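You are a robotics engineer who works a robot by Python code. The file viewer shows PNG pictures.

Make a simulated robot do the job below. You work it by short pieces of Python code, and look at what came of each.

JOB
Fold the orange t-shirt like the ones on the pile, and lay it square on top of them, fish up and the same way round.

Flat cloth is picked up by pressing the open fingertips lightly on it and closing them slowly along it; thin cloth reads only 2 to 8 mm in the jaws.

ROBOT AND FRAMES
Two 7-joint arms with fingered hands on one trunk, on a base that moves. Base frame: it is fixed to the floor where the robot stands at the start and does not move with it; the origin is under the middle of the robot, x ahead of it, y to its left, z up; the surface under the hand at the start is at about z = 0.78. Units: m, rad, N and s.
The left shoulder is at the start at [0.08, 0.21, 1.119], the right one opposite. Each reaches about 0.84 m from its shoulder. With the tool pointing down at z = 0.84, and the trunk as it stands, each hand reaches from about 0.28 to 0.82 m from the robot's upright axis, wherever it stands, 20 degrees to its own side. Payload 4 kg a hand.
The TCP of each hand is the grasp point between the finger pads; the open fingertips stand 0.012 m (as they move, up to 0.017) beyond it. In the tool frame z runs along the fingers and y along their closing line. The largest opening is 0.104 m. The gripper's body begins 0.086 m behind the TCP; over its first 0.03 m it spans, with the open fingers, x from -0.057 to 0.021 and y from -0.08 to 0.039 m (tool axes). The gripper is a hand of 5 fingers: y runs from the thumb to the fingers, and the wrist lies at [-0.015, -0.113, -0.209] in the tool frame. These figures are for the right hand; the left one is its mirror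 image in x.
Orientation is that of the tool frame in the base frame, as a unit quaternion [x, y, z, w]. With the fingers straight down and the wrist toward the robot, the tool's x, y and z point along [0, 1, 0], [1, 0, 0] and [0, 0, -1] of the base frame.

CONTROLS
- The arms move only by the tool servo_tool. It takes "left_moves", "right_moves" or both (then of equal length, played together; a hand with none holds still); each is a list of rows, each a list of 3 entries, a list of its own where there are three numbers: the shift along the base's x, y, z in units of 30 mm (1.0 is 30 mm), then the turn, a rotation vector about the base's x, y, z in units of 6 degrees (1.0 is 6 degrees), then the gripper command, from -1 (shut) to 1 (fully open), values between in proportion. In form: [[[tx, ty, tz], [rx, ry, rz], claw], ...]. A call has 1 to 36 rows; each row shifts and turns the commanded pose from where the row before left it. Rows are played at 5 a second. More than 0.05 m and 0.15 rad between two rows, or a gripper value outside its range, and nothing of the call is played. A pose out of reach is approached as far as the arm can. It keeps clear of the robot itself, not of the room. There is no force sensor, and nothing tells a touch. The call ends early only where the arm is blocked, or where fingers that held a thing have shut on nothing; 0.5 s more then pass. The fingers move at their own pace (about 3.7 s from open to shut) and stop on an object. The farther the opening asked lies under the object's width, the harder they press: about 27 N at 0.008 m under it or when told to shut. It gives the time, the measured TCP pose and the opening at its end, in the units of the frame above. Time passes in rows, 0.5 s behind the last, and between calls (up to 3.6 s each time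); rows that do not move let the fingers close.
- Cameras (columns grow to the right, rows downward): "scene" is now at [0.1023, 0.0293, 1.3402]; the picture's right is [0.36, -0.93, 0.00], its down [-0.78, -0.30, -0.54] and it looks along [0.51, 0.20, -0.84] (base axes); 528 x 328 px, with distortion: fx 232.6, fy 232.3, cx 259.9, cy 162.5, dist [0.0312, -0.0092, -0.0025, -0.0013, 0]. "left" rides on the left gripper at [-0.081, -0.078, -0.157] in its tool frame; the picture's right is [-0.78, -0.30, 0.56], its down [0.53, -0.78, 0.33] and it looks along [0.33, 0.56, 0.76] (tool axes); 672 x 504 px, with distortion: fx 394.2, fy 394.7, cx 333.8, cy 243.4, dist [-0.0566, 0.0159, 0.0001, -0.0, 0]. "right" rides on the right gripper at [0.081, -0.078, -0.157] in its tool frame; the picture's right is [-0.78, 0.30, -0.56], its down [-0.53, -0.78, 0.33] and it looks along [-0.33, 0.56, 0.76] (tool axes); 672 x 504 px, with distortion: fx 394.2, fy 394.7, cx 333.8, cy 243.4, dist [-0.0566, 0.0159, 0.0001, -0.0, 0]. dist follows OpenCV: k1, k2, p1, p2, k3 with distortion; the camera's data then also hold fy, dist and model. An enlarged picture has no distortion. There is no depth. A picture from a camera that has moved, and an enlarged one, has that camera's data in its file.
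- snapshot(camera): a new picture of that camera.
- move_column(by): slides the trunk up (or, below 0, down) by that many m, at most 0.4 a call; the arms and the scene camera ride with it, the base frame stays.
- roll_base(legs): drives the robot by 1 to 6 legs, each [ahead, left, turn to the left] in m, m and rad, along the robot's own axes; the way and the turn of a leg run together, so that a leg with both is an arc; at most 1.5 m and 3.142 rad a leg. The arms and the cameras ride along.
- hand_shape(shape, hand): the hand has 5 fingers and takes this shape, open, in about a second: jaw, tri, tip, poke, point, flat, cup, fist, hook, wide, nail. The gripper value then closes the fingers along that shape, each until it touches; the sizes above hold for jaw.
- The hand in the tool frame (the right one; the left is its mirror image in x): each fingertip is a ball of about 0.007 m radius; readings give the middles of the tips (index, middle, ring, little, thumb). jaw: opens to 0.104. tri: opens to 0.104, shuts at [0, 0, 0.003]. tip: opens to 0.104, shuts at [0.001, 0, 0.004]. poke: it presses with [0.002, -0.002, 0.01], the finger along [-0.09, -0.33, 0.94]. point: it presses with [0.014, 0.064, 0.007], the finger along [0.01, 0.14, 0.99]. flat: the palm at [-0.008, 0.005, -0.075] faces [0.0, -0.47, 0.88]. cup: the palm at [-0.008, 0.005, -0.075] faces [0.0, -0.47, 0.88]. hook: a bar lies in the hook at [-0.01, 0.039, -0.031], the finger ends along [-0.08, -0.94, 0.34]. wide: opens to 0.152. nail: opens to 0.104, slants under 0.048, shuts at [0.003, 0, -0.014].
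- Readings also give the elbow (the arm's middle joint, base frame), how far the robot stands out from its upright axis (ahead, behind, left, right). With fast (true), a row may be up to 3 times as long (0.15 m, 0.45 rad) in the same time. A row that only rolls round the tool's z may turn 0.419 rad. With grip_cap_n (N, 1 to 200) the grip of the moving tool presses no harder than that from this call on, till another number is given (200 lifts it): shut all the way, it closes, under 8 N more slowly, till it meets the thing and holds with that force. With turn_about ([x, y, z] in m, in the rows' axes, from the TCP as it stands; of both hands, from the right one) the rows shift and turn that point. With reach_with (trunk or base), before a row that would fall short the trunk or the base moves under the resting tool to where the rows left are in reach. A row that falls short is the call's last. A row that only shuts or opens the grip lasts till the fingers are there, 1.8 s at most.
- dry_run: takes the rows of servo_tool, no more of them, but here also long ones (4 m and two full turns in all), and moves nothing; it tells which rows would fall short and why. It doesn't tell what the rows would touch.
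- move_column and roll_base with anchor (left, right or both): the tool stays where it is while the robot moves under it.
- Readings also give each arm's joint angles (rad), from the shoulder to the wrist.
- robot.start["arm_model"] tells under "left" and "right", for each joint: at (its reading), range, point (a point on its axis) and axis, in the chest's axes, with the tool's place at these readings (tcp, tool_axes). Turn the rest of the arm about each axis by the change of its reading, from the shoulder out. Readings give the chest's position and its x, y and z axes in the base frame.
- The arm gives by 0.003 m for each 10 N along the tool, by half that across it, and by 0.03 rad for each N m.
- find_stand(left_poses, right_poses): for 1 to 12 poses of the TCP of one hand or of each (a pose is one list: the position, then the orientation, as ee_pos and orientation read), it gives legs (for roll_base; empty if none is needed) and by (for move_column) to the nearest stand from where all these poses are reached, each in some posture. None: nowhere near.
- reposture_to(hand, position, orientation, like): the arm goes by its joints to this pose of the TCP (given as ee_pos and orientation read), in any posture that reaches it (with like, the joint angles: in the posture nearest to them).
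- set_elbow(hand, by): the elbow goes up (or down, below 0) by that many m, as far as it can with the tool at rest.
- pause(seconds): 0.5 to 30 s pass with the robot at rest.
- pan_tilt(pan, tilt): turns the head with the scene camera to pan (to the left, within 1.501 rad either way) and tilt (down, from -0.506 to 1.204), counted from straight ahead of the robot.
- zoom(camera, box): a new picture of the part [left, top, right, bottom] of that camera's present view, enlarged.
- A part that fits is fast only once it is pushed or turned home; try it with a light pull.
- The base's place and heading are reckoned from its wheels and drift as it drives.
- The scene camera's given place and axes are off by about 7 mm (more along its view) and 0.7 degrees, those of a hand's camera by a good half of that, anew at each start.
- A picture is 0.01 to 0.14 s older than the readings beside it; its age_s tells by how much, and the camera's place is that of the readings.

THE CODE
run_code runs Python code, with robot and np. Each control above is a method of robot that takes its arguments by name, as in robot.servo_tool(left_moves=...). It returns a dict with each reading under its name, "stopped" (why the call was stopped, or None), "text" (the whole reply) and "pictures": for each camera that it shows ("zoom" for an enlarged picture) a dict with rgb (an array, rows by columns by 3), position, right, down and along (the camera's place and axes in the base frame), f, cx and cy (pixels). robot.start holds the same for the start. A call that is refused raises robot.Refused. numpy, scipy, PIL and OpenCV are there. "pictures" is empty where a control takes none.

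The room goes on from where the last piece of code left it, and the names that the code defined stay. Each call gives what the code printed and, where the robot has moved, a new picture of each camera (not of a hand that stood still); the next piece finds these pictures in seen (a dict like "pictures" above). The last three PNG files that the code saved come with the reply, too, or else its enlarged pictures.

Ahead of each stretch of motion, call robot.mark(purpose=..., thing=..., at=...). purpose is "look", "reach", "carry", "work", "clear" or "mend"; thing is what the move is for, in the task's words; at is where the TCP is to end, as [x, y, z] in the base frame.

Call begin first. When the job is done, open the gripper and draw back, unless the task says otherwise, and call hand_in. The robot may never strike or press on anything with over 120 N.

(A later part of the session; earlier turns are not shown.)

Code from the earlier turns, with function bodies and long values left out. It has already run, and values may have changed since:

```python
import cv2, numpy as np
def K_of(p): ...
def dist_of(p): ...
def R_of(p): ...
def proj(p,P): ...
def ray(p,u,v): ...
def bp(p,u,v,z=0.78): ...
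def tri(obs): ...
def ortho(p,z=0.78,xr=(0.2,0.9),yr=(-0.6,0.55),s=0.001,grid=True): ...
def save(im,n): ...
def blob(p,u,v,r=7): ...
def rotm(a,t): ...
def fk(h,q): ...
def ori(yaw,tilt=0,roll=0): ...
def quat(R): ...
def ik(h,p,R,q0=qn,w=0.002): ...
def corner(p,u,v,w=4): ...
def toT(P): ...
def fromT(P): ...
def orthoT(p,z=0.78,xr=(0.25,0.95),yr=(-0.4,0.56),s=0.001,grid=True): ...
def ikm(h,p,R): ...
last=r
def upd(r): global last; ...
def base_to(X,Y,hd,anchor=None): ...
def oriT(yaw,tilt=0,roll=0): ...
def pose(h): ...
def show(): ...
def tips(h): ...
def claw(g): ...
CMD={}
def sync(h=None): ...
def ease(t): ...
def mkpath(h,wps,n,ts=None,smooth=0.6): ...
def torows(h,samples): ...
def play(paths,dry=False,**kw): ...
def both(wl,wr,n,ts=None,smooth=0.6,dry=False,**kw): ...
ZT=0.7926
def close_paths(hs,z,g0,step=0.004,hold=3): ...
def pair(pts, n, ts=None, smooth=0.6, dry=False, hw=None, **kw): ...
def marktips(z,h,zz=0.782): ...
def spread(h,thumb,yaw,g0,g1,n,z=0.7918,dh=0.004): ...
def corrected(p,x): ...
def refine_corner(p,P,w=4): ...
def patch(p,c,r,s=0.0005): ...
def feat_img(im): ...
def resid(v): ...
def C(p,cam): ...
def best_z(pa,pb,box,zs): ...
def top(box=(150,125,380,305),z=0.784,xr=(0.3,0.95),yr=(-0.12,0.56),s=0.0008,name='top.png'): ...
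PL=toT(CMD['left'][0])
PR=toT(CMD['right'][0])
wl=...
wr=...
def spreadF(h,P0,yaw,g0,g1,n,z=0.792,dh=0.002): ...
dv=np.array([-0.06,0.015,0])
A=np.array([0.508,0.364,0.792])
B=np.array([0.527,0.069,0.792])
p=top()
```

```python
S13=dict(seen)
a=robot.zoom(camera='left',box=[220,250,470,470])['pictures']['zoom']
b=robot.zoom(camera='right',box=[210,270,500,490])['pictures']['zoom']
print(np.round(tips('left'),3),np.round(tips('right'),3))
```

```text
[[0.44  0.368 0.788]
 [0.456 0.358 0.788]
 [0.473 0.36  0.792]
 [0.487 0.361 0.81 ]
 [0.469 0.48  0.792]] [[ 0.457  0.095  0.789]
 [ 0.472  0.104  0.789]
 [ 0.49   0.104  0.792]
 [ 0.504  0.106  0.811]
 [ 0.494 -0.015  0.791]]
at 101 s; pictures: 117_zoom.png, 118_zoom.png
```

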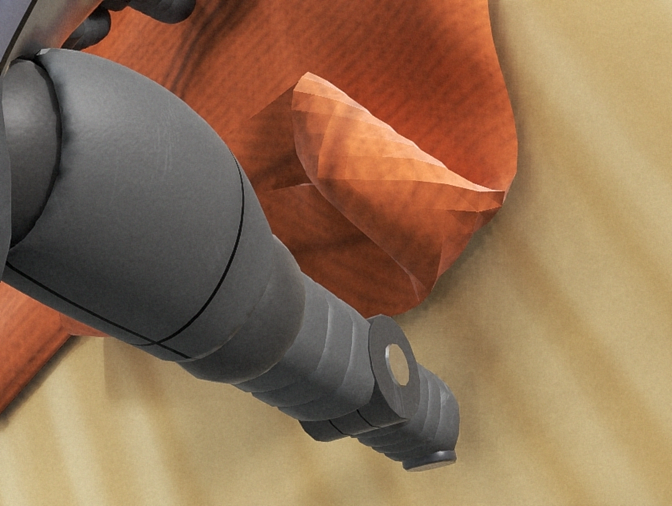

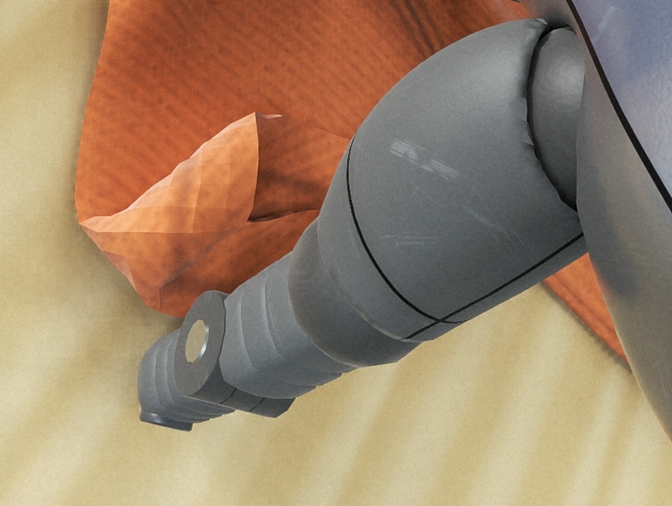

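```python
aL=C(a,'left'); bR=C(b,'right')
def pt_from_ortho(p,X,Y,z=0.784): return (p,*proj(p,fromT([X,Y,z]))[0])
X,e=tri([(aL,305,72),pt_from_ortho(p,0.451,0.413)]); print('left tip',toT(X),e)
X,e=tri([(bR,255,113),pt_from_ortho(p,0.477,0.033)]); print('right tip',toT(X),e)
print('left fold pts',[np.round(toT(bp(aL,u,v,0.788)),3) for u,v in [(512,185),(430,300),(370,315),(75,335)]])
print('right fold pts',[np.round(toT(bp(bR,u,v,0.788)),3) for u,v in [(78,222),(150,310),(190,315)]])
L=C(S13['left'],'left'); Rr=C(S13['right'],'right')
for u,v in [(578,10),(583,100),(672,130)]: print('L col',np.round(toT(L['position']),3),np.round(toT(ray(L,u,v)),3))
for u,v in [(80,10),(75,50)]: print('R col',np.round(toT(Rr['position']),3),np.round(toT(ray(Rr,u,v)),3))
for dz,bx in ((0.1,0.127),(0.0,0.127),(0.1,0.15),(0.03,0.15)):
  print('col',dz,'base',bx)
  for h,(x,y,z,yaw,tilt) in [('left',(0.795,0.405,0.792,-75,0)),('left',(0.80,0.33,0.87,-75,0)),('left',(0.805,0.255,0.80,-75,0)),('left',(0.805,0.255,0.80,-86,0)),('right',(0.45,0.44,0.795,94,0)),('right',(0.46,0.33,0.93,94,0)),('right',(0.475,0.16,0.81,94,20))]:
    q,e=ikm(h,np.array([x-bx,y-0.225,z-1.119-dz]),ori(yaw,tilt)); print(h,(x,y,z,yaw,tilt),np.round(q,2),round(e,4),np.round(fk(h,q)[2][3]+[bx,0.225,1.119+dz],2))
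```

```text
left tip [0.4484417  0.40950947 0.79729848] [0.0017895503999187067, 0.0017895503999186676]
right tip [0.47492165 0.03496595 0.79084188] [0.0004413595884343522, 0.0004413595884342153]
left fold pts [array([0.43 , 0.456, 0.788]), array([0.457, 0.462, 0.788]), array([0.47 , 0.457, 0.788]), array([0.544, 0.412, 0.788])]
right fold pts [array([ 0.46 , -0.007,  0.788]), array([ 0.482, -0.01 ,  0.788]), array([ 0.489, -0.006,  0.788])]
L col [0.393 0.515 0.955] [-0.485 -0.528 -0.697]
L col [0.393 0.515 0.955] [-0.392 -0.437 -0.81 ]
L col [0.393 0.515 0.955] [-0.442 -0.281 -0.852]
R col [ 0.418 -0.057  0.957] [-0.528  0.493 -0.691]
R col [ 0.418 -0.057  0.957] [-0.491  0.454 -0.744]
col 0.1 base 0.127
left (0.795, 0.405, 0.792, -75, 0) [ 0.17  1.17 -0.74  0.08  1.41 -1.16 -1.67] 0.0156 [0.47 0.49 1.09]
left (0.8, 0.33, 0.87, -75, 0) [ 0.06  1.29 -0.77  0.12  1.41 -1.24 -1.46] 0.0004 [0.49 0.46 1.12]
left (0.805, 0.255, 0.8, -75, 0) [-0.09  1.18 -0.74  0.08  1.41 -1.   -1.45] 0.0188 [0.48 0.42 1.09]
left (0.805, 0.255, 0.8, -86, 0) [-0.08  1.19 -0.74  0.08  1.41 -1.08 -1.62] 0.0322 [0.48 0.42 1.1 ]
right (0.45, 0.44, 0.795, 94, 0) [-0.16  0.89 -1.46  1.24  1.09 -0.83 -0.33] 0.0 [0.44 0.03 1.03]
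right (0.46, 0.33, 0.93, 94, 0) [ 0.26  1.08 -1.46  1.75  1.25 -1.13 -0.25] 0.0 [ 0.45 -0.07  1.07]
right (0.475, 0.16, 0.81, 94, 20) [ 1.28  0.58 -1.72  1.59  1.55 -1.23 -1.42] 0.0001 [ 0.23 -0.15  0.97]
col 0.0 base 0.127
left (0.795, 0.405, 0.792, -75, 0) [ 0.22  1.3  -0.8   0.2   1.42 -1.36 -1.5 ] 0.0003 [0.48 0.51 1.03]
left (0.8, 0.33, 0.87, -75, 0) [ 0.16  1.37 -0.86  0.38  1.44 -1.39 -1.22] 0.0002 [0.49 0.5  1.05]
left (0.805, 0.255, 0.8, -75, 0) [-0.08  1.35 -0.76  0.08  1.39 -1.2  -1.34] 0.0009 [0.49 0.42 1.04]
left (0.805, 0.255, 0.8, -86, 0) [-0.08  1.36 -0.76  0.08  1.4  -1.27 -1.51] 0.0148 [0.5  0.42 1.04]
right (0.45, 0.44, 0.795, 94, 0) [-0.14  1.07 -1.4   1.42  1.15 -1.01 -0.18] 0.0 [0.47 0.03 0.97]
right (0.46, 0.33, 0.93, 94, 0) [ 0.2   1.29 -1.26  1.78  1.44 -1.28 -0.14] 0.0 [ 0.48 -0.06  1.03]
right (0.475, 0.16, 0.81, 94, 20) [ 1.19  0.68 -1.52  1.83  1.59 -1.35 -1.13] 0.0001 [ 0.26 -0.17  0.88]
col 0.1 base 0.15
left (0.795, 0.405, 0.792, -75, 0) [ 0.18  1.16 -0.74  0.08  1.41 -1.21 -1.68] 0.0015 [0.49 0.5  1.09]
left (0.8, 0.33, 0.87, -75, 0) [ 0.21  1.17 -0.91  0.47  1.44 -1.25 -1.28] 0.0002 [0.49 0.5  1.09]
left (0.805, 0.255, 0.8, -75, 0) [-0.09  1.18 -0.75  0.08  1.41 -1.05 -1.45] 0.0041 [0.5  0.42 1.09]
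left (0.805, 0.255, 0.8, -86, 0) [-0.08  1.19 -0.74  0.08  1.41 -1.13 -1.61] 0.0176 [0.5  0.42 1.09]
right (0.45, 0.44, 0.795, 94, 0) [-0.15  0.87 -1.5   1.3   1.02 -0.82 -0.23] 0.0 [0.46 0.03 1.03]
right (0.46, 0.33, 0.93, 94, 0) [ 0.27  1.07 -1.49  1.82  1.2  -1.12 -0.17] 0.0 [ 0.48 -0.08  1.07]
right (0.475, 0.16, 0.81, 94, 20) [ 1.38  0.64 -1.88  1.67  1.59 -1.16 -1.41] 0.0001 [ 0.24 -0.17  0.98]
col 0.03 base 0.15
left (0.795, 0.405, 0.792, -75, 0) [ 0.32  1.17 -0.88  0.43  1.44 -1.32 -1.42] 0.0002 [0.48 0.53 1.02]
left (0.8, 0.33, 0.87, -75, 0) [ 0.26  1.26 -0.93  0.6   1.46 -1.35 -1.15] 0.0001 [0.5  0.52 1.05]
left (0.805, 0.255, 0.8, -75, 0) [ 0.03  1.21 -0.88  0.36  1.42 -1.17 -1.22] 0.0002 [0.5  0.46 1.03]
left (0.805, 0.255, 0.8, -86, 0) [-0.08  1.3  -0.75  0.08  1.4  -1.27 -1.53] 0.0042 [0.51 0.42 1.06]
right (0.45, 0.44, 0.795, 94, 0) [-0.14  1.   -1.46  1.44  1.07 -0.96 -0.13] 0.0 [0.48 0.03 0.99]
right (0.46, 0.33, 0.93, 94, 0) [ 0.22  1.23 -1.35  1.86  1.35 -1.23 -0.08] 0.0 [ 0.5  -0.07  1.04]
right (0.475, 0.16, 0.81, 94, 20) [ 1.33  0.7  -1.74  1.85  1.6  -1.24 -1.21] 0.0001 [ 0.26 -0.18  0.92]
at 101 s; pictures: none, as the robot has not moved
```

```python
PL=toT(CMD['left'][0]);PR=toT(CMD['right'][0]); dv=np.array([-0.025,0.0,0])
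both([(PL+dv,None,None)],[(PR+dv,None,None)],4)
PL=PL+dv;PR=PR+dv
wl=[(PL+[0,0,0.04],None,None),([0.56,0.42,0.90],oriT(-90),0.07),([0.73,0.405,0.915],oriT(-74),0.04),([0.755,0.403,0.905],oriT(-72),0.036)]
wr=[(PR+[0,0.004,0.04],None,None),([0.44,0.13,0.90],oriT(100),0.09),([0.43,0.33,0.925],oriT(95),0.07),([0.425,0.425,0.915],oriT(92),0.06)]
both(wl,wr,20,ts=[0.14,0.42,0.78,1],smooth=0.3,dry=True)
```

```text
left err mm [ 1.  -0.8  1.5] rot err [-0.29 -0.29  0.35] gap 0.1018
right err mm [-0.2 -0.5  1.6] rot err [ 0.5   0.17 -0.1 ] gap 0.0963
max step 0.035 rot 0.045
every row is in reach
left fingertips at the last pose, as now bent (base frame): [[0.8, 0.263, 0.901], [0.817, 0.264, 0.901], [0.834, 0.266, 0.904], [0.848, 0.273, 0.922], [0.783, 0.375, 0.903]]
right fingertips at the last pose, as now bent (base frame): [[0.467, 0.431, 0.911], [0.484, 0.431, 0.911], [0.501, 0.43, 0.915], [0.515, 0.427, 0.934], [0.464, 0.317, 0.913]]
at 102 s; pictures: scene, right, left
```

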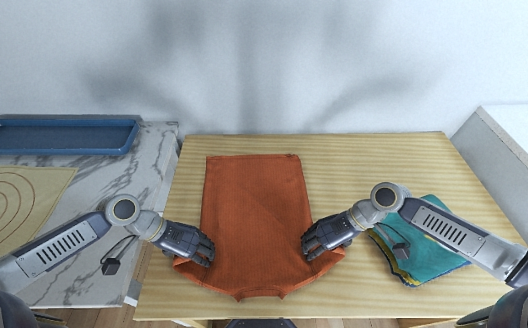

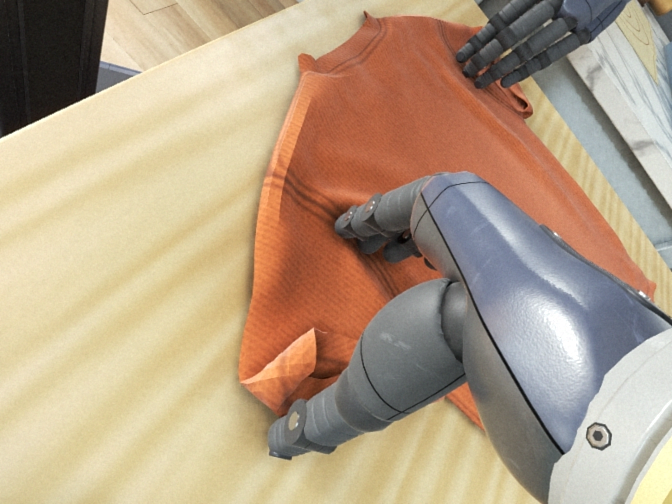

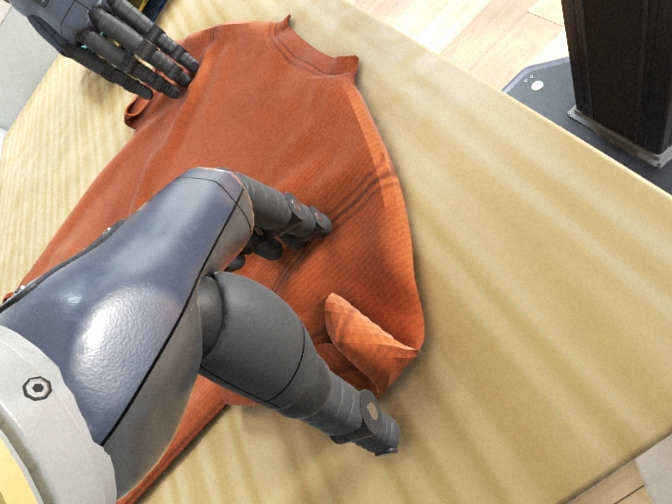

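```python
p_flat=top(box=(150,130,380,315),name='top0.png')
robot.mark(purpose='reach',thing='orange t-shirt, left side (hem corner and sleeve)',at=fromT([0.765,0.40,0.792]).tolist())
both(wl,wr,20,ts=[0.14,0.42,0.78,1],smooth=0.3)
upd(robot.move_column(by=-0.08)); sync(); show()
for h in ('left','right'):
    z=C(robot.zoom(camera=h,box=[150,160,530,460])['pictures']['zoom'],h); save(marktips(z,h,0.787),h+'.png')
```

```text
left err mm [ 0.2  0.5 -0.3] rot err [-0.2  -0.16 -0.11] gap 0.0374
right err mm [-0.5 -1.4 -0.3] rot err [ 0.13 -0.22  0.17] gap 0.0612
left T [0.7552 0.4033 0.8257] yawT -72.1 toolz [ 0.003 -0.003 -1.   ] gap 0.0374 q [0.536, 1.326, -1.47, 0.757, 1.93, -1.164, -1.197] elbow [0.44 0.6  1.06]
right T [0.4241 0.4236 0.8361] yawT 92.3 toolz [ 0.004  0.002 -1.   ] gap 0.0612 q [-0.063, 1.19, -1.541, 1.606, 1.152, -0.963, 0.054] elbow [0.48 0.01 1.03]
baseT [0.1271 0.2248] hd 0.11 chest z 1.139 t 109.0
at 109 s; pictures: scene, right, left, top0.png, left.png, right.png
```

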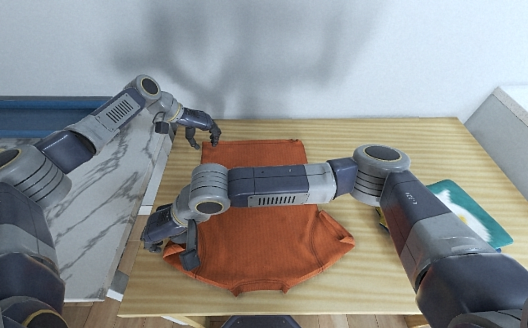

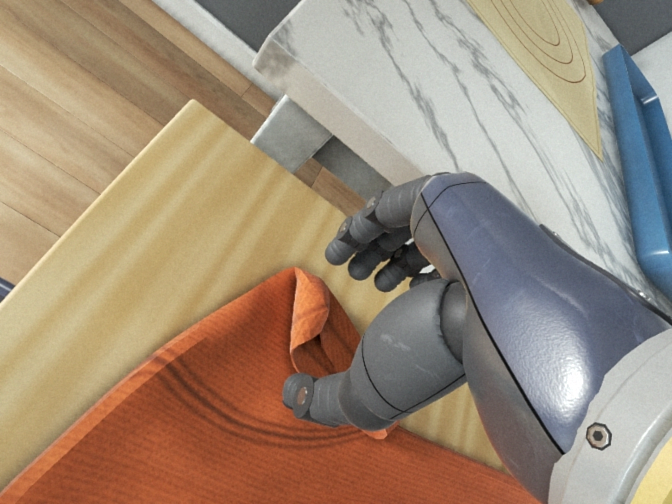

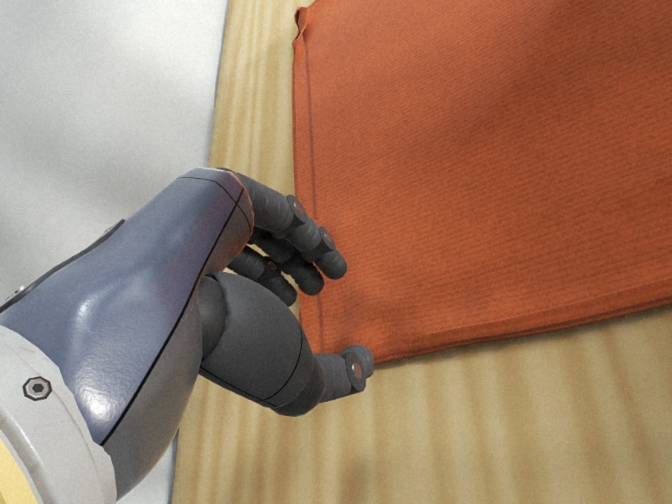

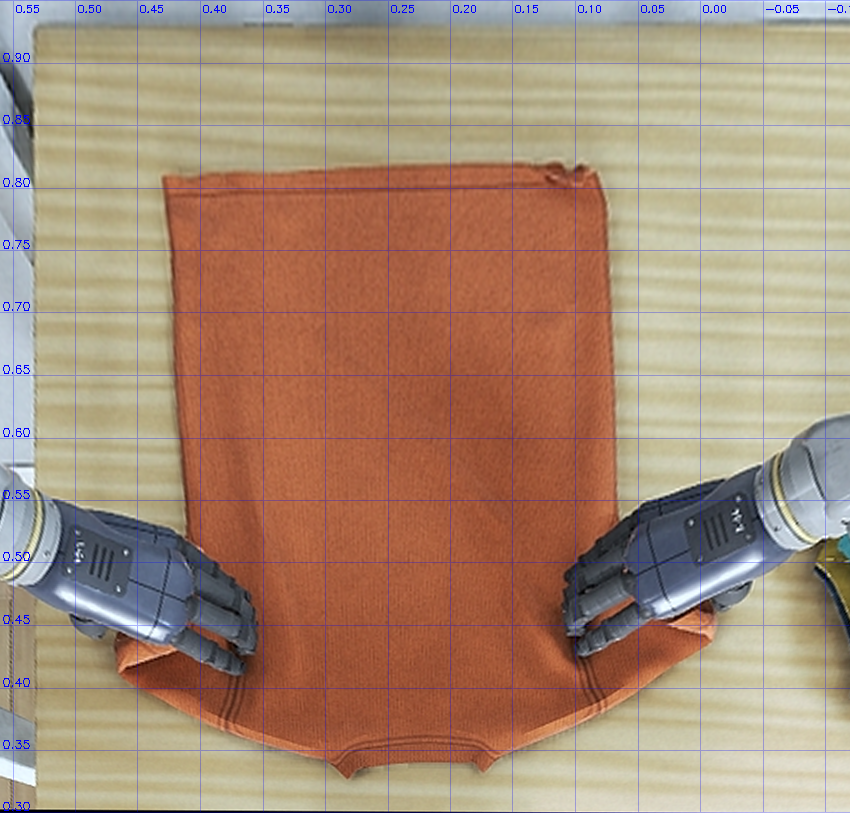

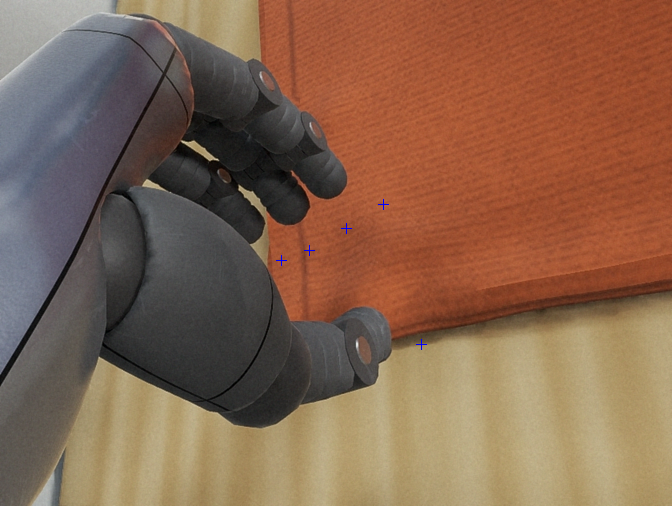

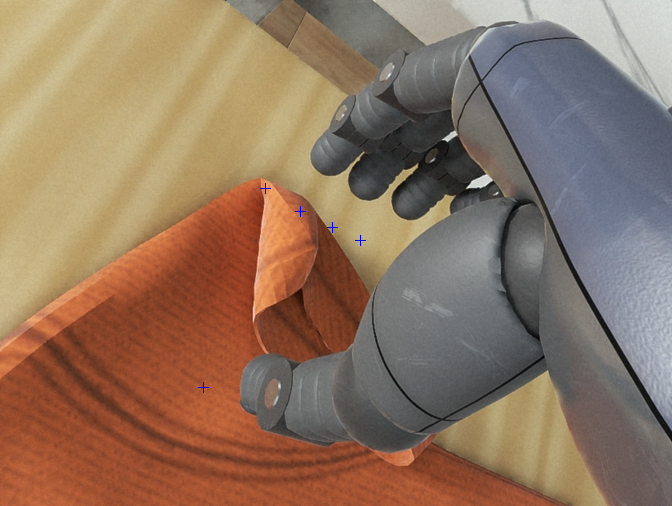

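```python
def close_asym(h,g0,n,k=1.0,hold=4,gend=0.012):
    P,R,_=CMD[h]; d=R[:,1].copy(); d[2]=0; d/=np.linalg.norm(d); out=[]
    for g in np.linspace(g0,gend,n+1)[1:]: out.append((P+d*k*(g0-g)/2,R,claw(g)))
    return out+[(out[-1][0],R,-1.0)]*hold
both([([0.762,0.402,ZT-0.002],oriT(-74),0.038)],[([0.431,0.437,0.815],oriT(88),0.058),([0.432,0.441,0.7985],oriT(88),0.058)],6)
play({'left':close_asym('left',0.038,11),'right':close_asym('right',0.058,11)},grip_cap_n=10)
for h in ('left','right'): print(last[h+'_fingertips'])
a=robot.zoom(camera='left',box=[240,230,464,410])['pictures']['zoom']
b=robot.zoom(camera='right',box=[210,220,434,400])['pictures']['zoom']
```

```text
left err mm [-0.  -0.7  1.7] rot err [-0.16  0.2   0.06] gap 0.0388
right err mm [-0.3 -0.3 -0.6] rot err [-0.35  0.22 -0.19] gap 0.0584
left err mm [ 0.1 -0.6  0.9] rot err [0.07 0.25 0.17] gap 0.0109
right err mm [-0.3  0.5 -0.8] rot err [-0.35  0.22 -0.19] gap 0.0109
[[-0.0064, 0.009, 0.0028], [0.0109, 0.0099, 0.003], [0.0287, 0.0074, 0.0014], [0.0429, 0.0086, -0.012], [-0.0015, -0.0062, 0.0005]]
[[0.0062, 0.0089, 0.0039], [-0.0109, 0.0112, 0.0027], [-0.0274, 0.0091, 0.0005], [-0.0427, 0.01, -0.012], [-0.0007, -0.0041, 0.0005]]
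at 115 s; pictures: scene, right, left, 130_zoom.png, 131_zoom.png
```

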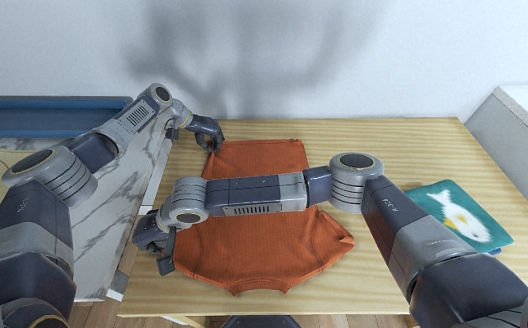

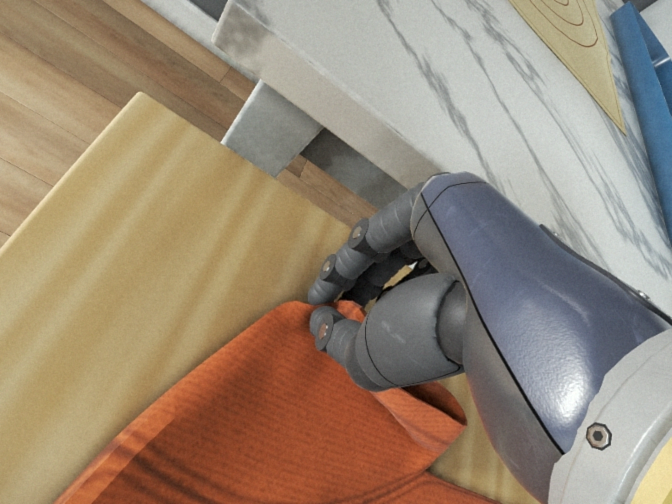

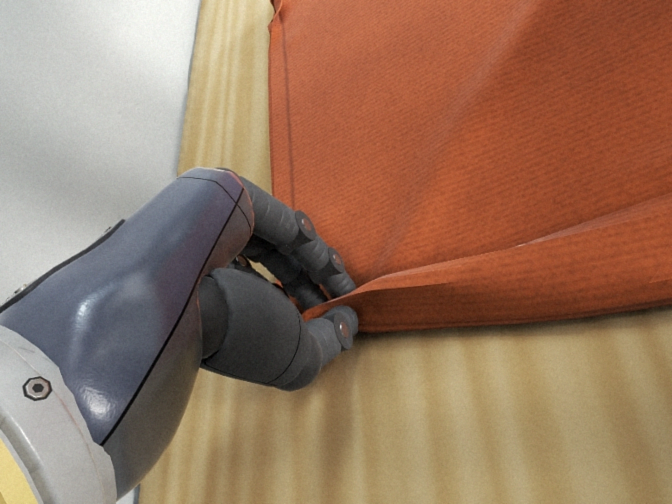

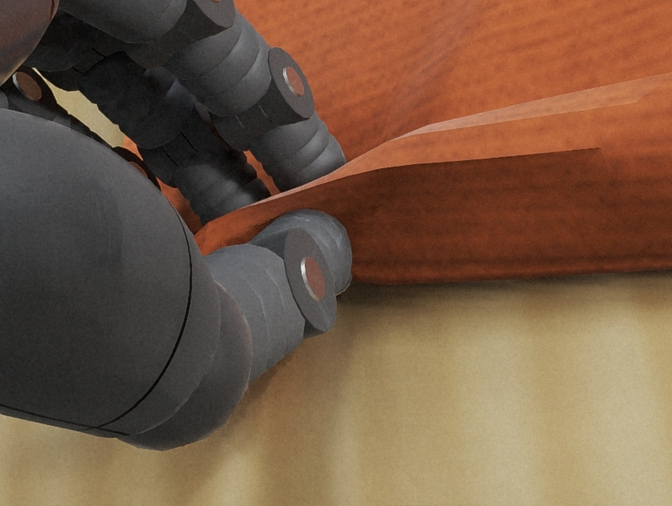

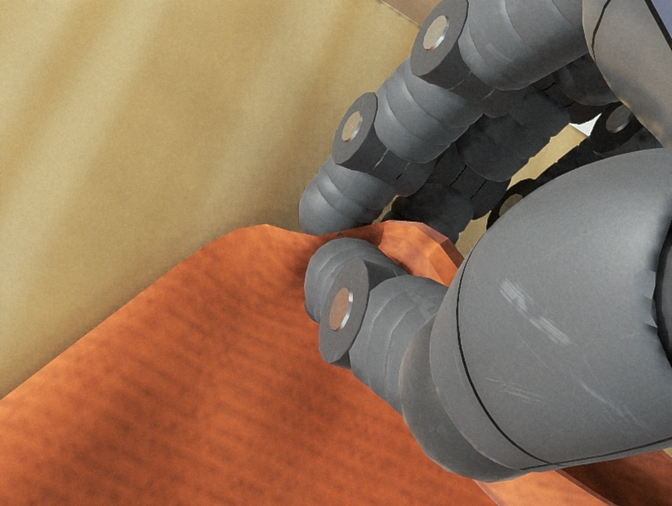

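```python
robot.mark(purpose='work',thing='orange t-shirt, fold the left side in',at=fromT([0.446,0.19,0.812]).tolist())
wl=[([0.766,0.379,0.826],oriT(-75),None),([0.768,0.343,0.848],oriT(-77),None),([0.770,0.315,0.828],oriT(-79),None),([0.771,0.304,0.803],oriT(-80),None)]
wr=[([0.435,0.425,0.865],oriT(90,4),None),([0.44,0.33,0.912],oriT(92,10),None),([0.444,0.24,0.872],oriT(94,16),None),([0.446,0.195,0.815],oriT(95,20),None)]
both(wl,wr,20,ts=[0.24,0.5,0.76,1],dry=True)
```

```text
max step 0.029 rot 0.028
every row is in reach
left fingertips at the last pose, as now bent (base frame): [[0.794, 0.207, 0.8], [0.811, 0.207, 0.8], [0.828, 0.211, 0.802], [0.843, 0.21, 0.814], [0.798, 0.222, 0.803]]
right fingertips at the last pose, as now bent (base frame): [[0.459, 0.156, 0.813], [0.476, 0.156, 0.815], [0.492, 0.151, 0.816], [0.507, 0.148, 0.828], [0.464, 0.143, 0.813]]
at 115 s; pictures: scene
```

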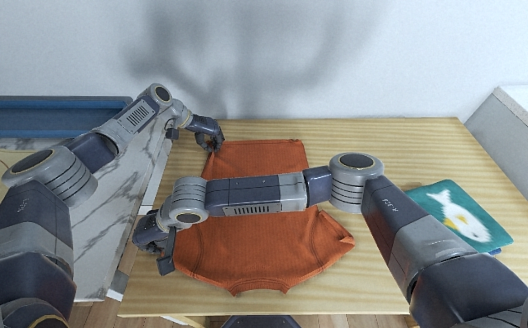

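```python
both(wl,wr,20,ts=[0.24,0.5,0.76,1]); show()
p=top(box=(150,120,380,310))
```

```text
left err mm [ 0.5 -1.4 -0.1] rot err [0.06 0.36 0.2 ] gap 0.0109
right err mm [ 0.9  0.4 -1.3] rot err [-0.08  0.05 -0.32] gap 0.0073
left T [0.7715 0.3026 0.8029] yawT -79.8 toolz [-0.006  0.001 -1.   ] gap 0.0109 q [0.206, 1.306, -1.401, 0.473, 1.927, -1.182, -1.304] elbow [0.48 0.51 1.06]
right T [0.4469 0.1954 0.8137] yawT 94.7 toolz [-0.029  0.34  -0.94 ] gap 0.0073 q [1.171, 0.867, -1.81, 1.902, 1.67, -1.011, -1.089] elbow [ 0.28 -0.21  0.95]
baseT [0.1271 0.2248] hd 0.11 chest z 1.138 t 120.2
at 120 s; pictures: scene, right, left, top.png
```

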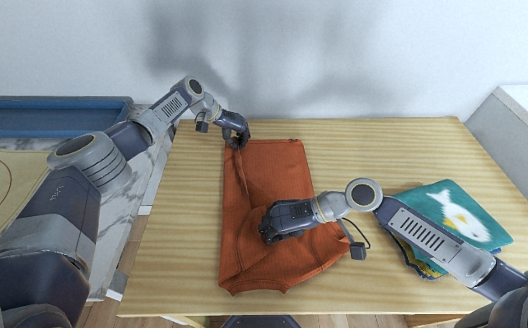

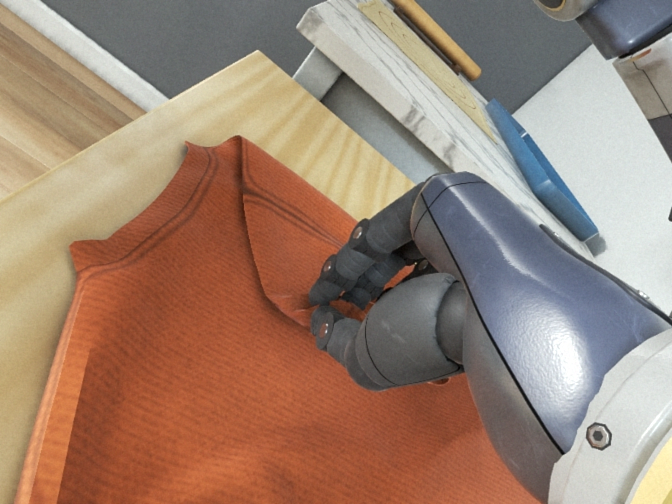

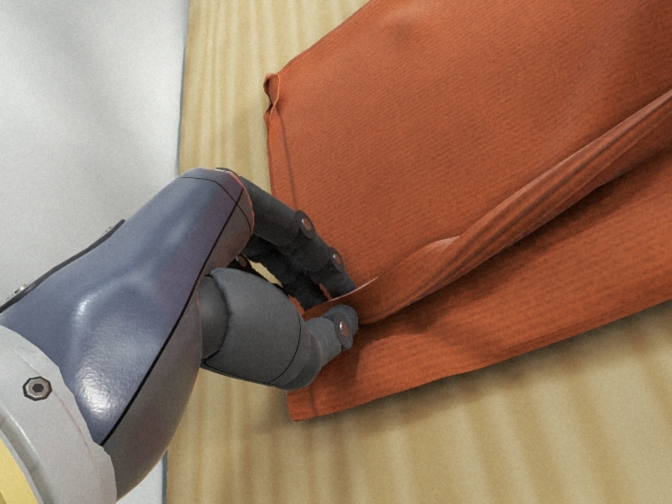

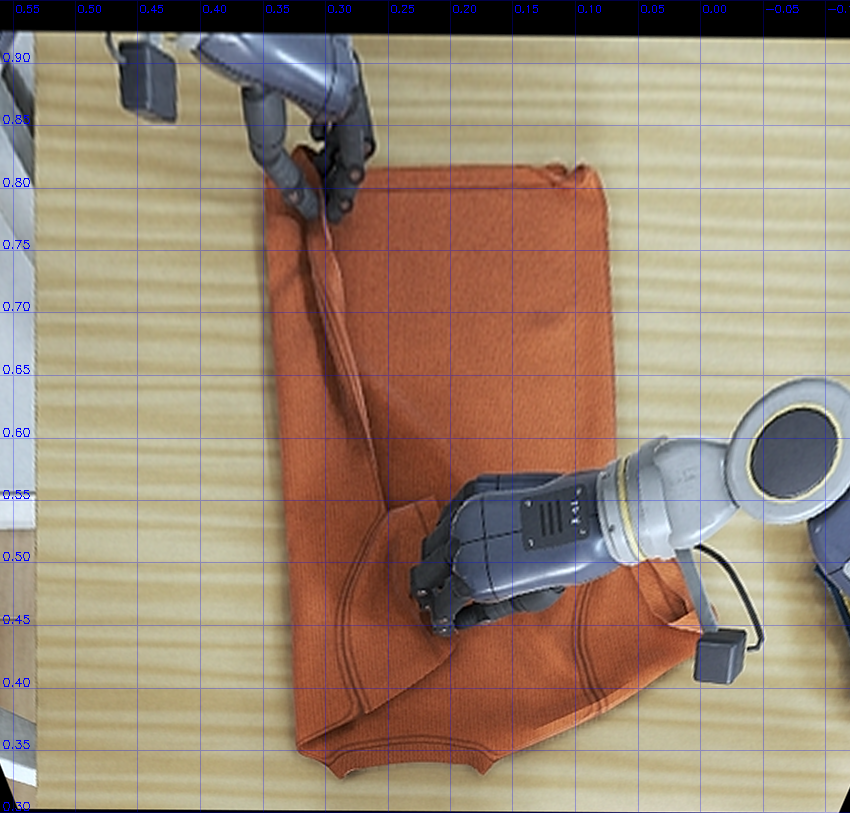

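```python
both([([0.772,0.288,0.803],None,None)],[([0.446,0.193,0.810],None,None)],3)
robot.mark(purpose='clear',thing='orange t-shirt, left side',at=fromT([0.775,0.24,0.83]).tolist())
both([([0.776,0.263,0.806],None,0.055)],[([0.448,0.166,0.813],oriT(95,12),0.058)],11,smooth=0)
a=robot.zoom(camera='left',box=[200,160,600,460])['pictures']['zoom']
b=robot.zoom(camera='right',box=[180,200,480,430])['pictures']['zoom']
```

```text
left err mm [ 0.5 -0.9 -0.6] rot err [0.18 0.37 0.2 ] gap 0.0109
right err mm [ 1.1  1.  -0.7] rot err [-0.08  0.05 -0.32] gap 0.0073
left err mm [ 0.8 -1.3 -0.2] rot err [0.06 0.36 0.2 ] gap 0.0532
right err mm [ 0.4 -0.2 -0.2] rot err [ 0.03  0.29 -0.28] gap 0.0563
at 124 s; pictures: scene, right, left, 140_zoom.png, 141_zoom.png
```

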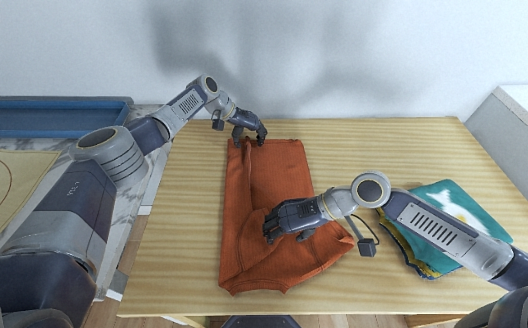

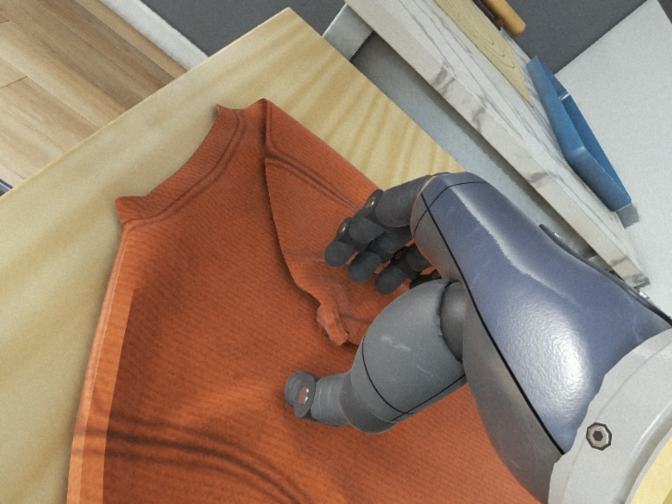

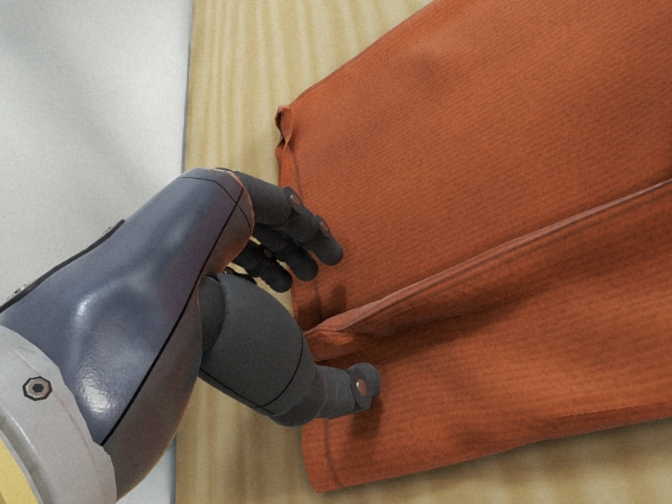

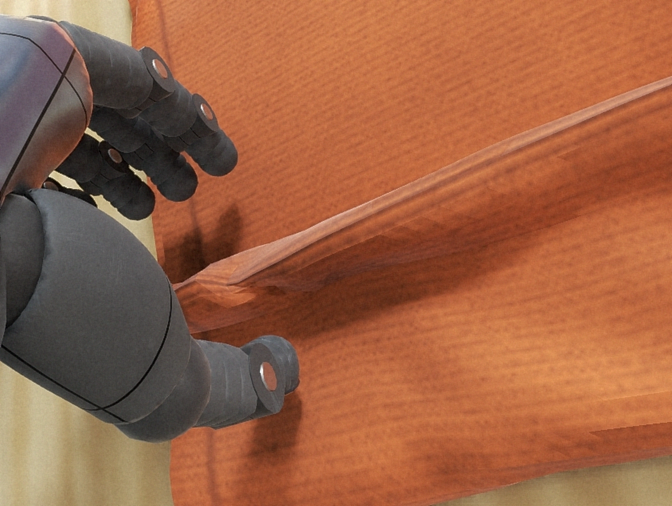

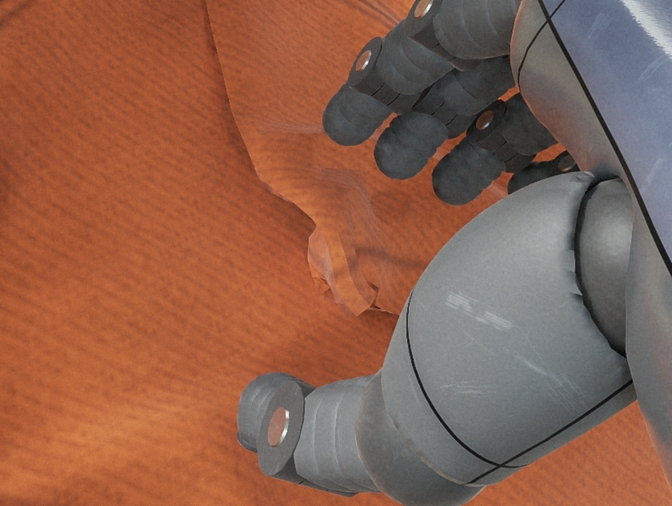

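```python
wl=[([0.773,0.235,0.806],None,None),([0.762,0.208,0.807],None,0.06),([0.73,0.215,0.86],None,0.06),([0.60,0.28,0.90],oriT(-84),0.06)]
wr=[([0.45,0.16,0.845],oriT(93,6),None),([0.49,0.10,0.885],oriT(90,0),0.05),([0.58,0.05,0.89],oriT(86),0.045),([0.72,0.07,0.875],oriT(80),0.038)]
both(wl,wr,18,ts=[0.22,0.44,0.66,1],smooth=0.3,dry=True)
```

```text
max step 0.034 rot 0.034
every row is in reach
left fingertips at the last pose, as now bent (base frame): [[0.621, 0.177, 0.896], [0.638, 0.177, 0.896], [0.655, 0.176, 0.899], [0.67, 0.174, 0.912], [0.627, 0.246, 0.897]]
right fingertips at the last pose, as now bent (base frame): [[0.728, 0.027, 0.87], [0.744, 0.022, 0.87], [0.76, 0.018, 0.874], [0.776, 0.016, 0.886], [0.713, -0.044, 0.871]]
at 124 s; pictures: scene
```

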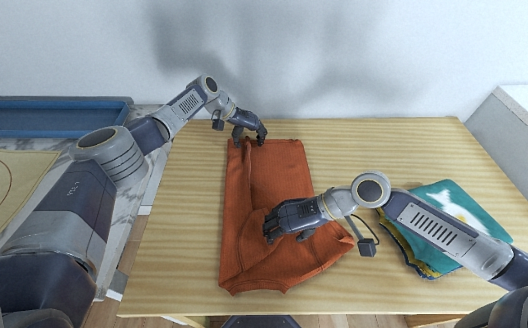

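```python
both(wl,wr,18,ts=[0.22,0.44,0.66,1],smooth=0.3)
p=top(box=(150,120,380,310))
```

```text
left err mm [-0.2 -0.7  0.2] rot err [0.19 0.37 0.3 ] gap 0.0588
right err mm [ 0.6  0.3 -1.3] rot err [ 0.01  0.34 -0.38] gap 0.0388
at 129 s; pictures: scene, right, left, top.png
```

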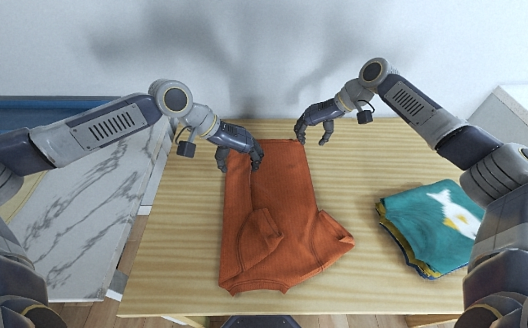

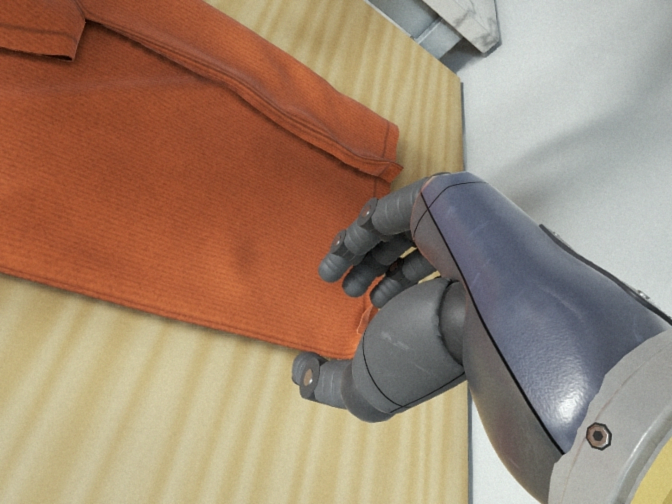

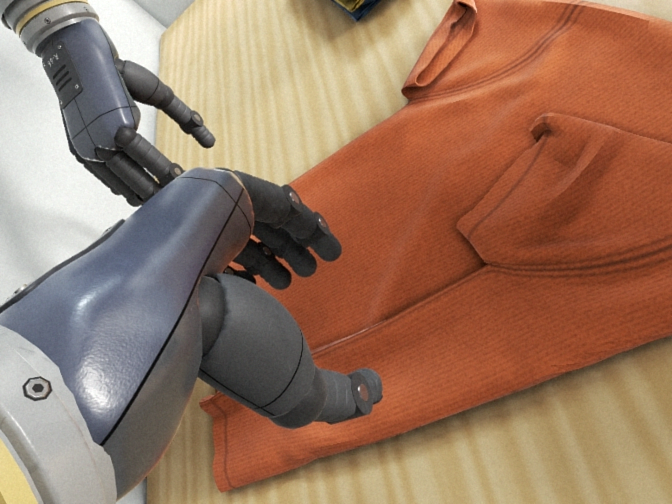

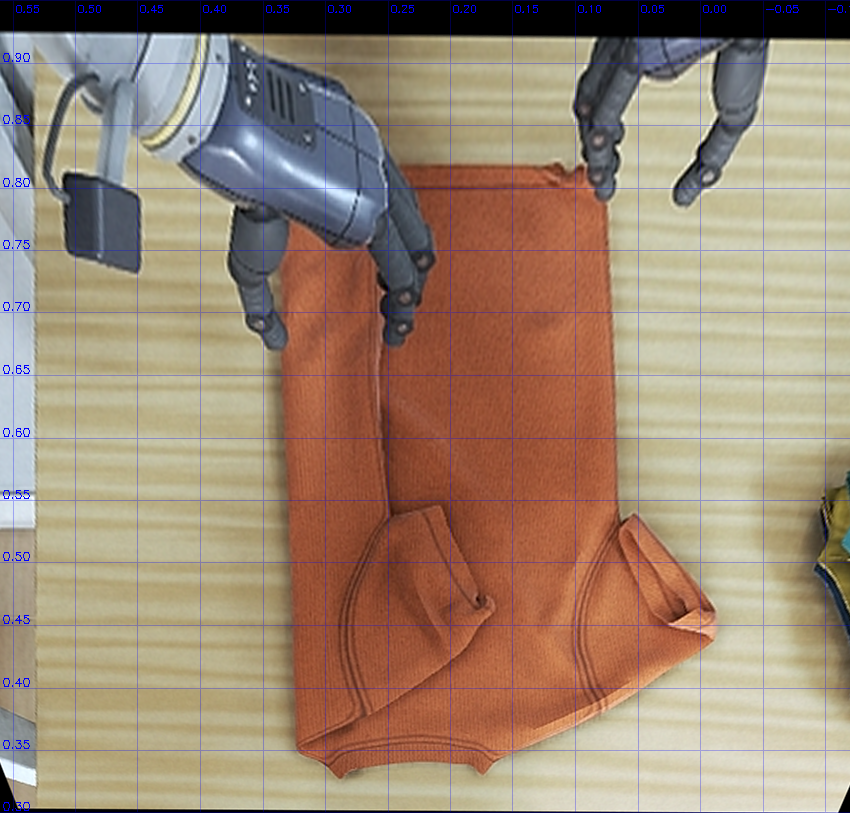

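```python
robot.mark(purpose='reach',thing='orange t-shirt, right side (hem corner and sleeve)',at=fromT([0.768,0.096,0.792]).tolist())
wl=[([0.485,0.19,0.895],oriT(-88),None),([0.453,0.05,0.865],oriT(-88),0.058),([0.452,0.018,0.83],oriT(-88),0.058)]
wr=[([0.745,0.085,0.86],None,None),([0.762,0.094,0.835],None,None),([0.766,0.096,0.82],oriT(80),0.038)]
both(wl,wr,14,ts=[0.4,0.8,1]); show()
for h in ('left','right'):
    z=C(robot.zoom(camera=h,box=[150,160,530,460])['pictures']['zoom'],h); save(marktips(z,h,0.787),h+'.png')
save(orthoT(C(robot.snapshot(camera='right')['pictures']['right'],'right'),0.786,(0.55,0.88),(0.0,0.42),0.0005),'o.png')
```

```text
left err mm [-0.3 -1.6  0.2] rot err [0.22 0.13 0.06] gap 0.0581
right err mm [-0.1  0.2 -1.3] rot err [ 0.12  0.23 -0.38] gap 0.0388
left T [0.4517 0.0164 0.8302] yawT -87.9 toolz [-0.002  0.004 -1.   ] gap 0.0581 q [-0.105, 1.407, -1.747, 1.511, 1.316, -0.749, 0.161] elbow [0.5  0.42 1.09]
right T [0.7659 0.0962 0.8187] yawT 79.6 toolz [-0.004  0.002 -1.   ] gap 0.0388 q [0.34, 1.3, -1.33, 0.567, 1.85, -1.257, -1.311] elbow [ 0.47 -0.1   1.05]
baseT [0.1271 0.2248] hd 0.11 chest z 1.1383 t 132.5
at 132 s; pictures: scene, right, left, left.png, right.png, o.png
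```

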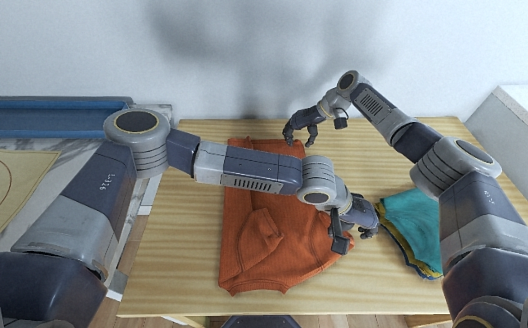

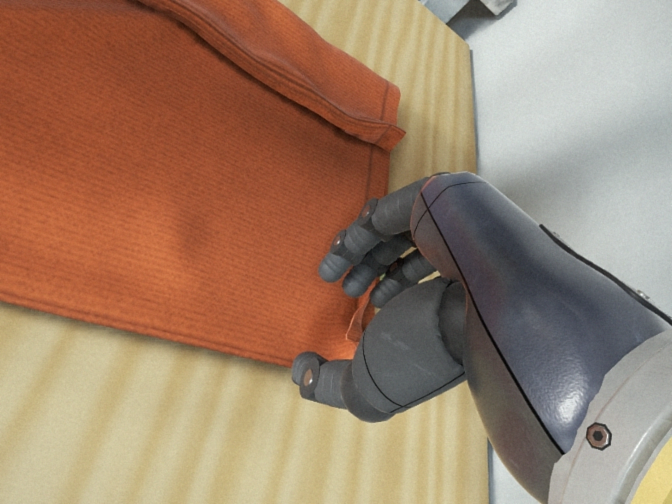

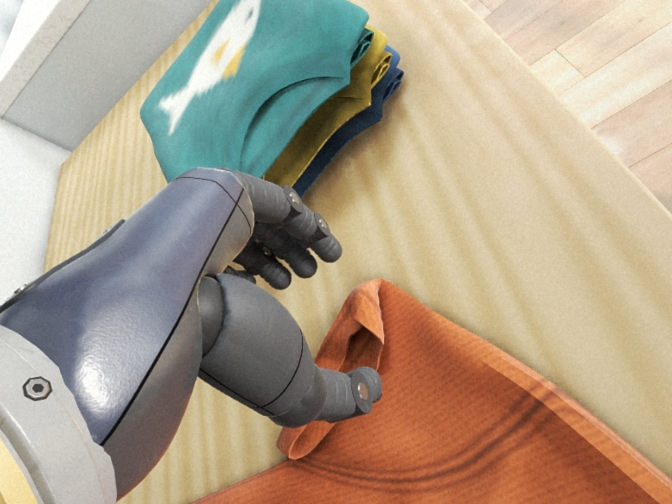

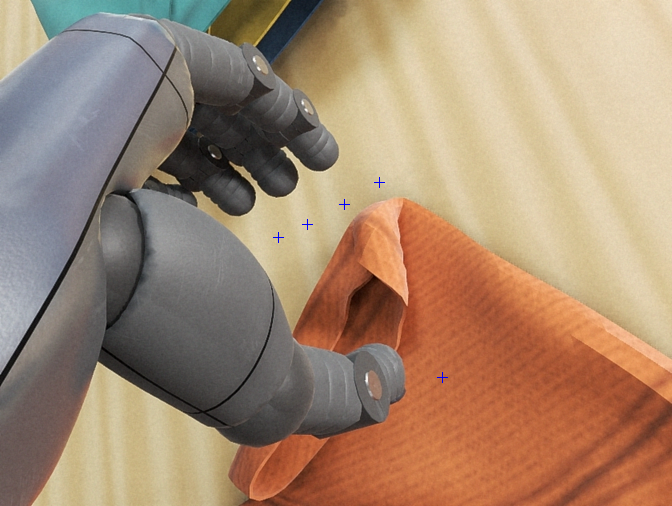

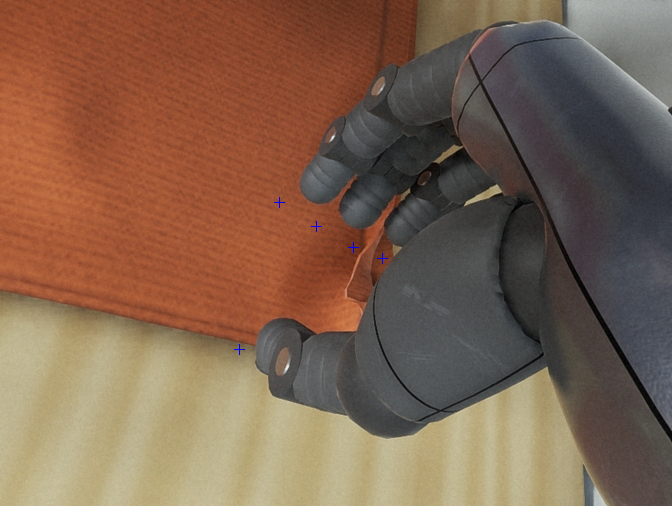

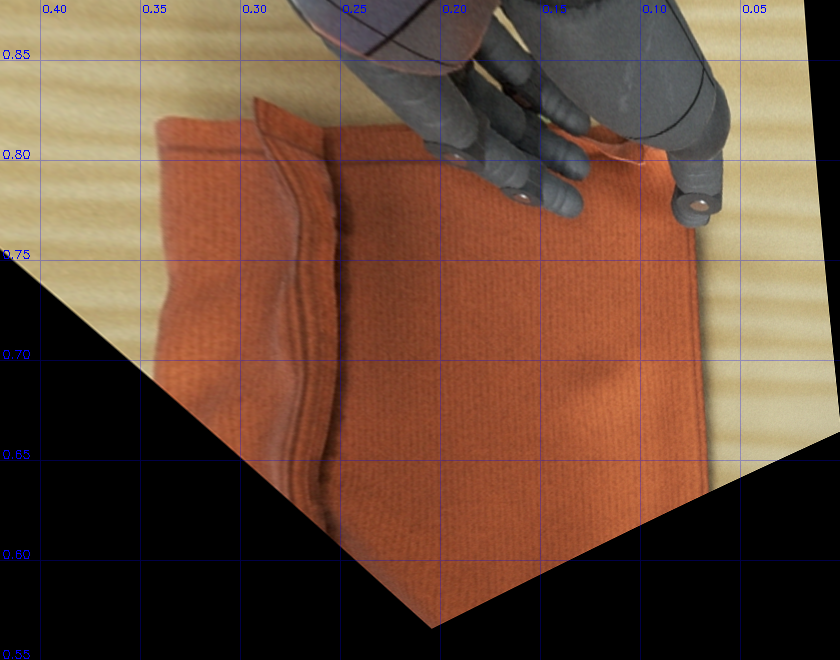

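```python
both([([0.453,0.017,0.799],oriT(-88),0.058)],[([0.766,0.097,ZT-0.0012],oriT(80),0.038)],5)
play({'left':close_asym('left',0.058,11),'right':close_asym('right',0.038,11)},grip_cap_n=10)
for h in ('left','right'): print(last[h+'_fingertips'])
show()
a=robot.zoom(camera='left',box=[240,230,464,410])['pictures']['zoom']
b=robot.zoom(camera='right',box=[210,220,434,400])['pictures']['zoom']
```

```text
left err mm [-0.8 -1.2  0.5] rot err [0.22 0.13 0.06] gap 0.0581
right err mm [-0.1  0.6  1.1] rot err [ 0.35  0.1  -0.25] gap 0.0388
left err mm [-0.8 -1.8  0. ] rot err [0.22 0.13 0.06] gap 0.0073
right err mm [-0.3  0.5  0.4] rot err [-0.11  0.23 -0.25] gap 0.0123
[[-0.0057, 0.0066, 0.0031], [0.0105, 0.0078, 0.0035], [0.0272, 0.0059, 0.0017], [0.0416, 0.0083, -0.0129], [-0.0011, -0.0025, 0.0001]]
[[0.0052, 0.0095, 0.0029], [-0.0108, 0.0113, 0.003], [-0.0266, 0.0085, -0.0008], [-0.0419, 0.0098, -0.0112], [0.0008, -0.0061, 0.0003]]
left T [ 0.453  -0.0077  0.799 ] yawT -87.9 toolz [-0.002  0.004 -1.   ] gap 0.0073 q [-0.194, 1.335, -1.761, 1.382, 1.29, -0.705, 0.129] elbow [0.5  0.4  1.07]
right T [0.7679 0.1103 0.7918] yawT 79.7 toolz [-0.004 -0.002 -1.   ] gap 0.0123 q [0.274, 1.26, -1.309, 0.487, 1.833, -1.22, -1.356] elbow [ 0.47 -0.08  1.04]
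baseT [0.1271 0.2248] hd 0.11 chest z 1.1392 t 137.7
at 138 s; pictures: scene, right, left, 155_zoom.png, 156_zoom.png
```

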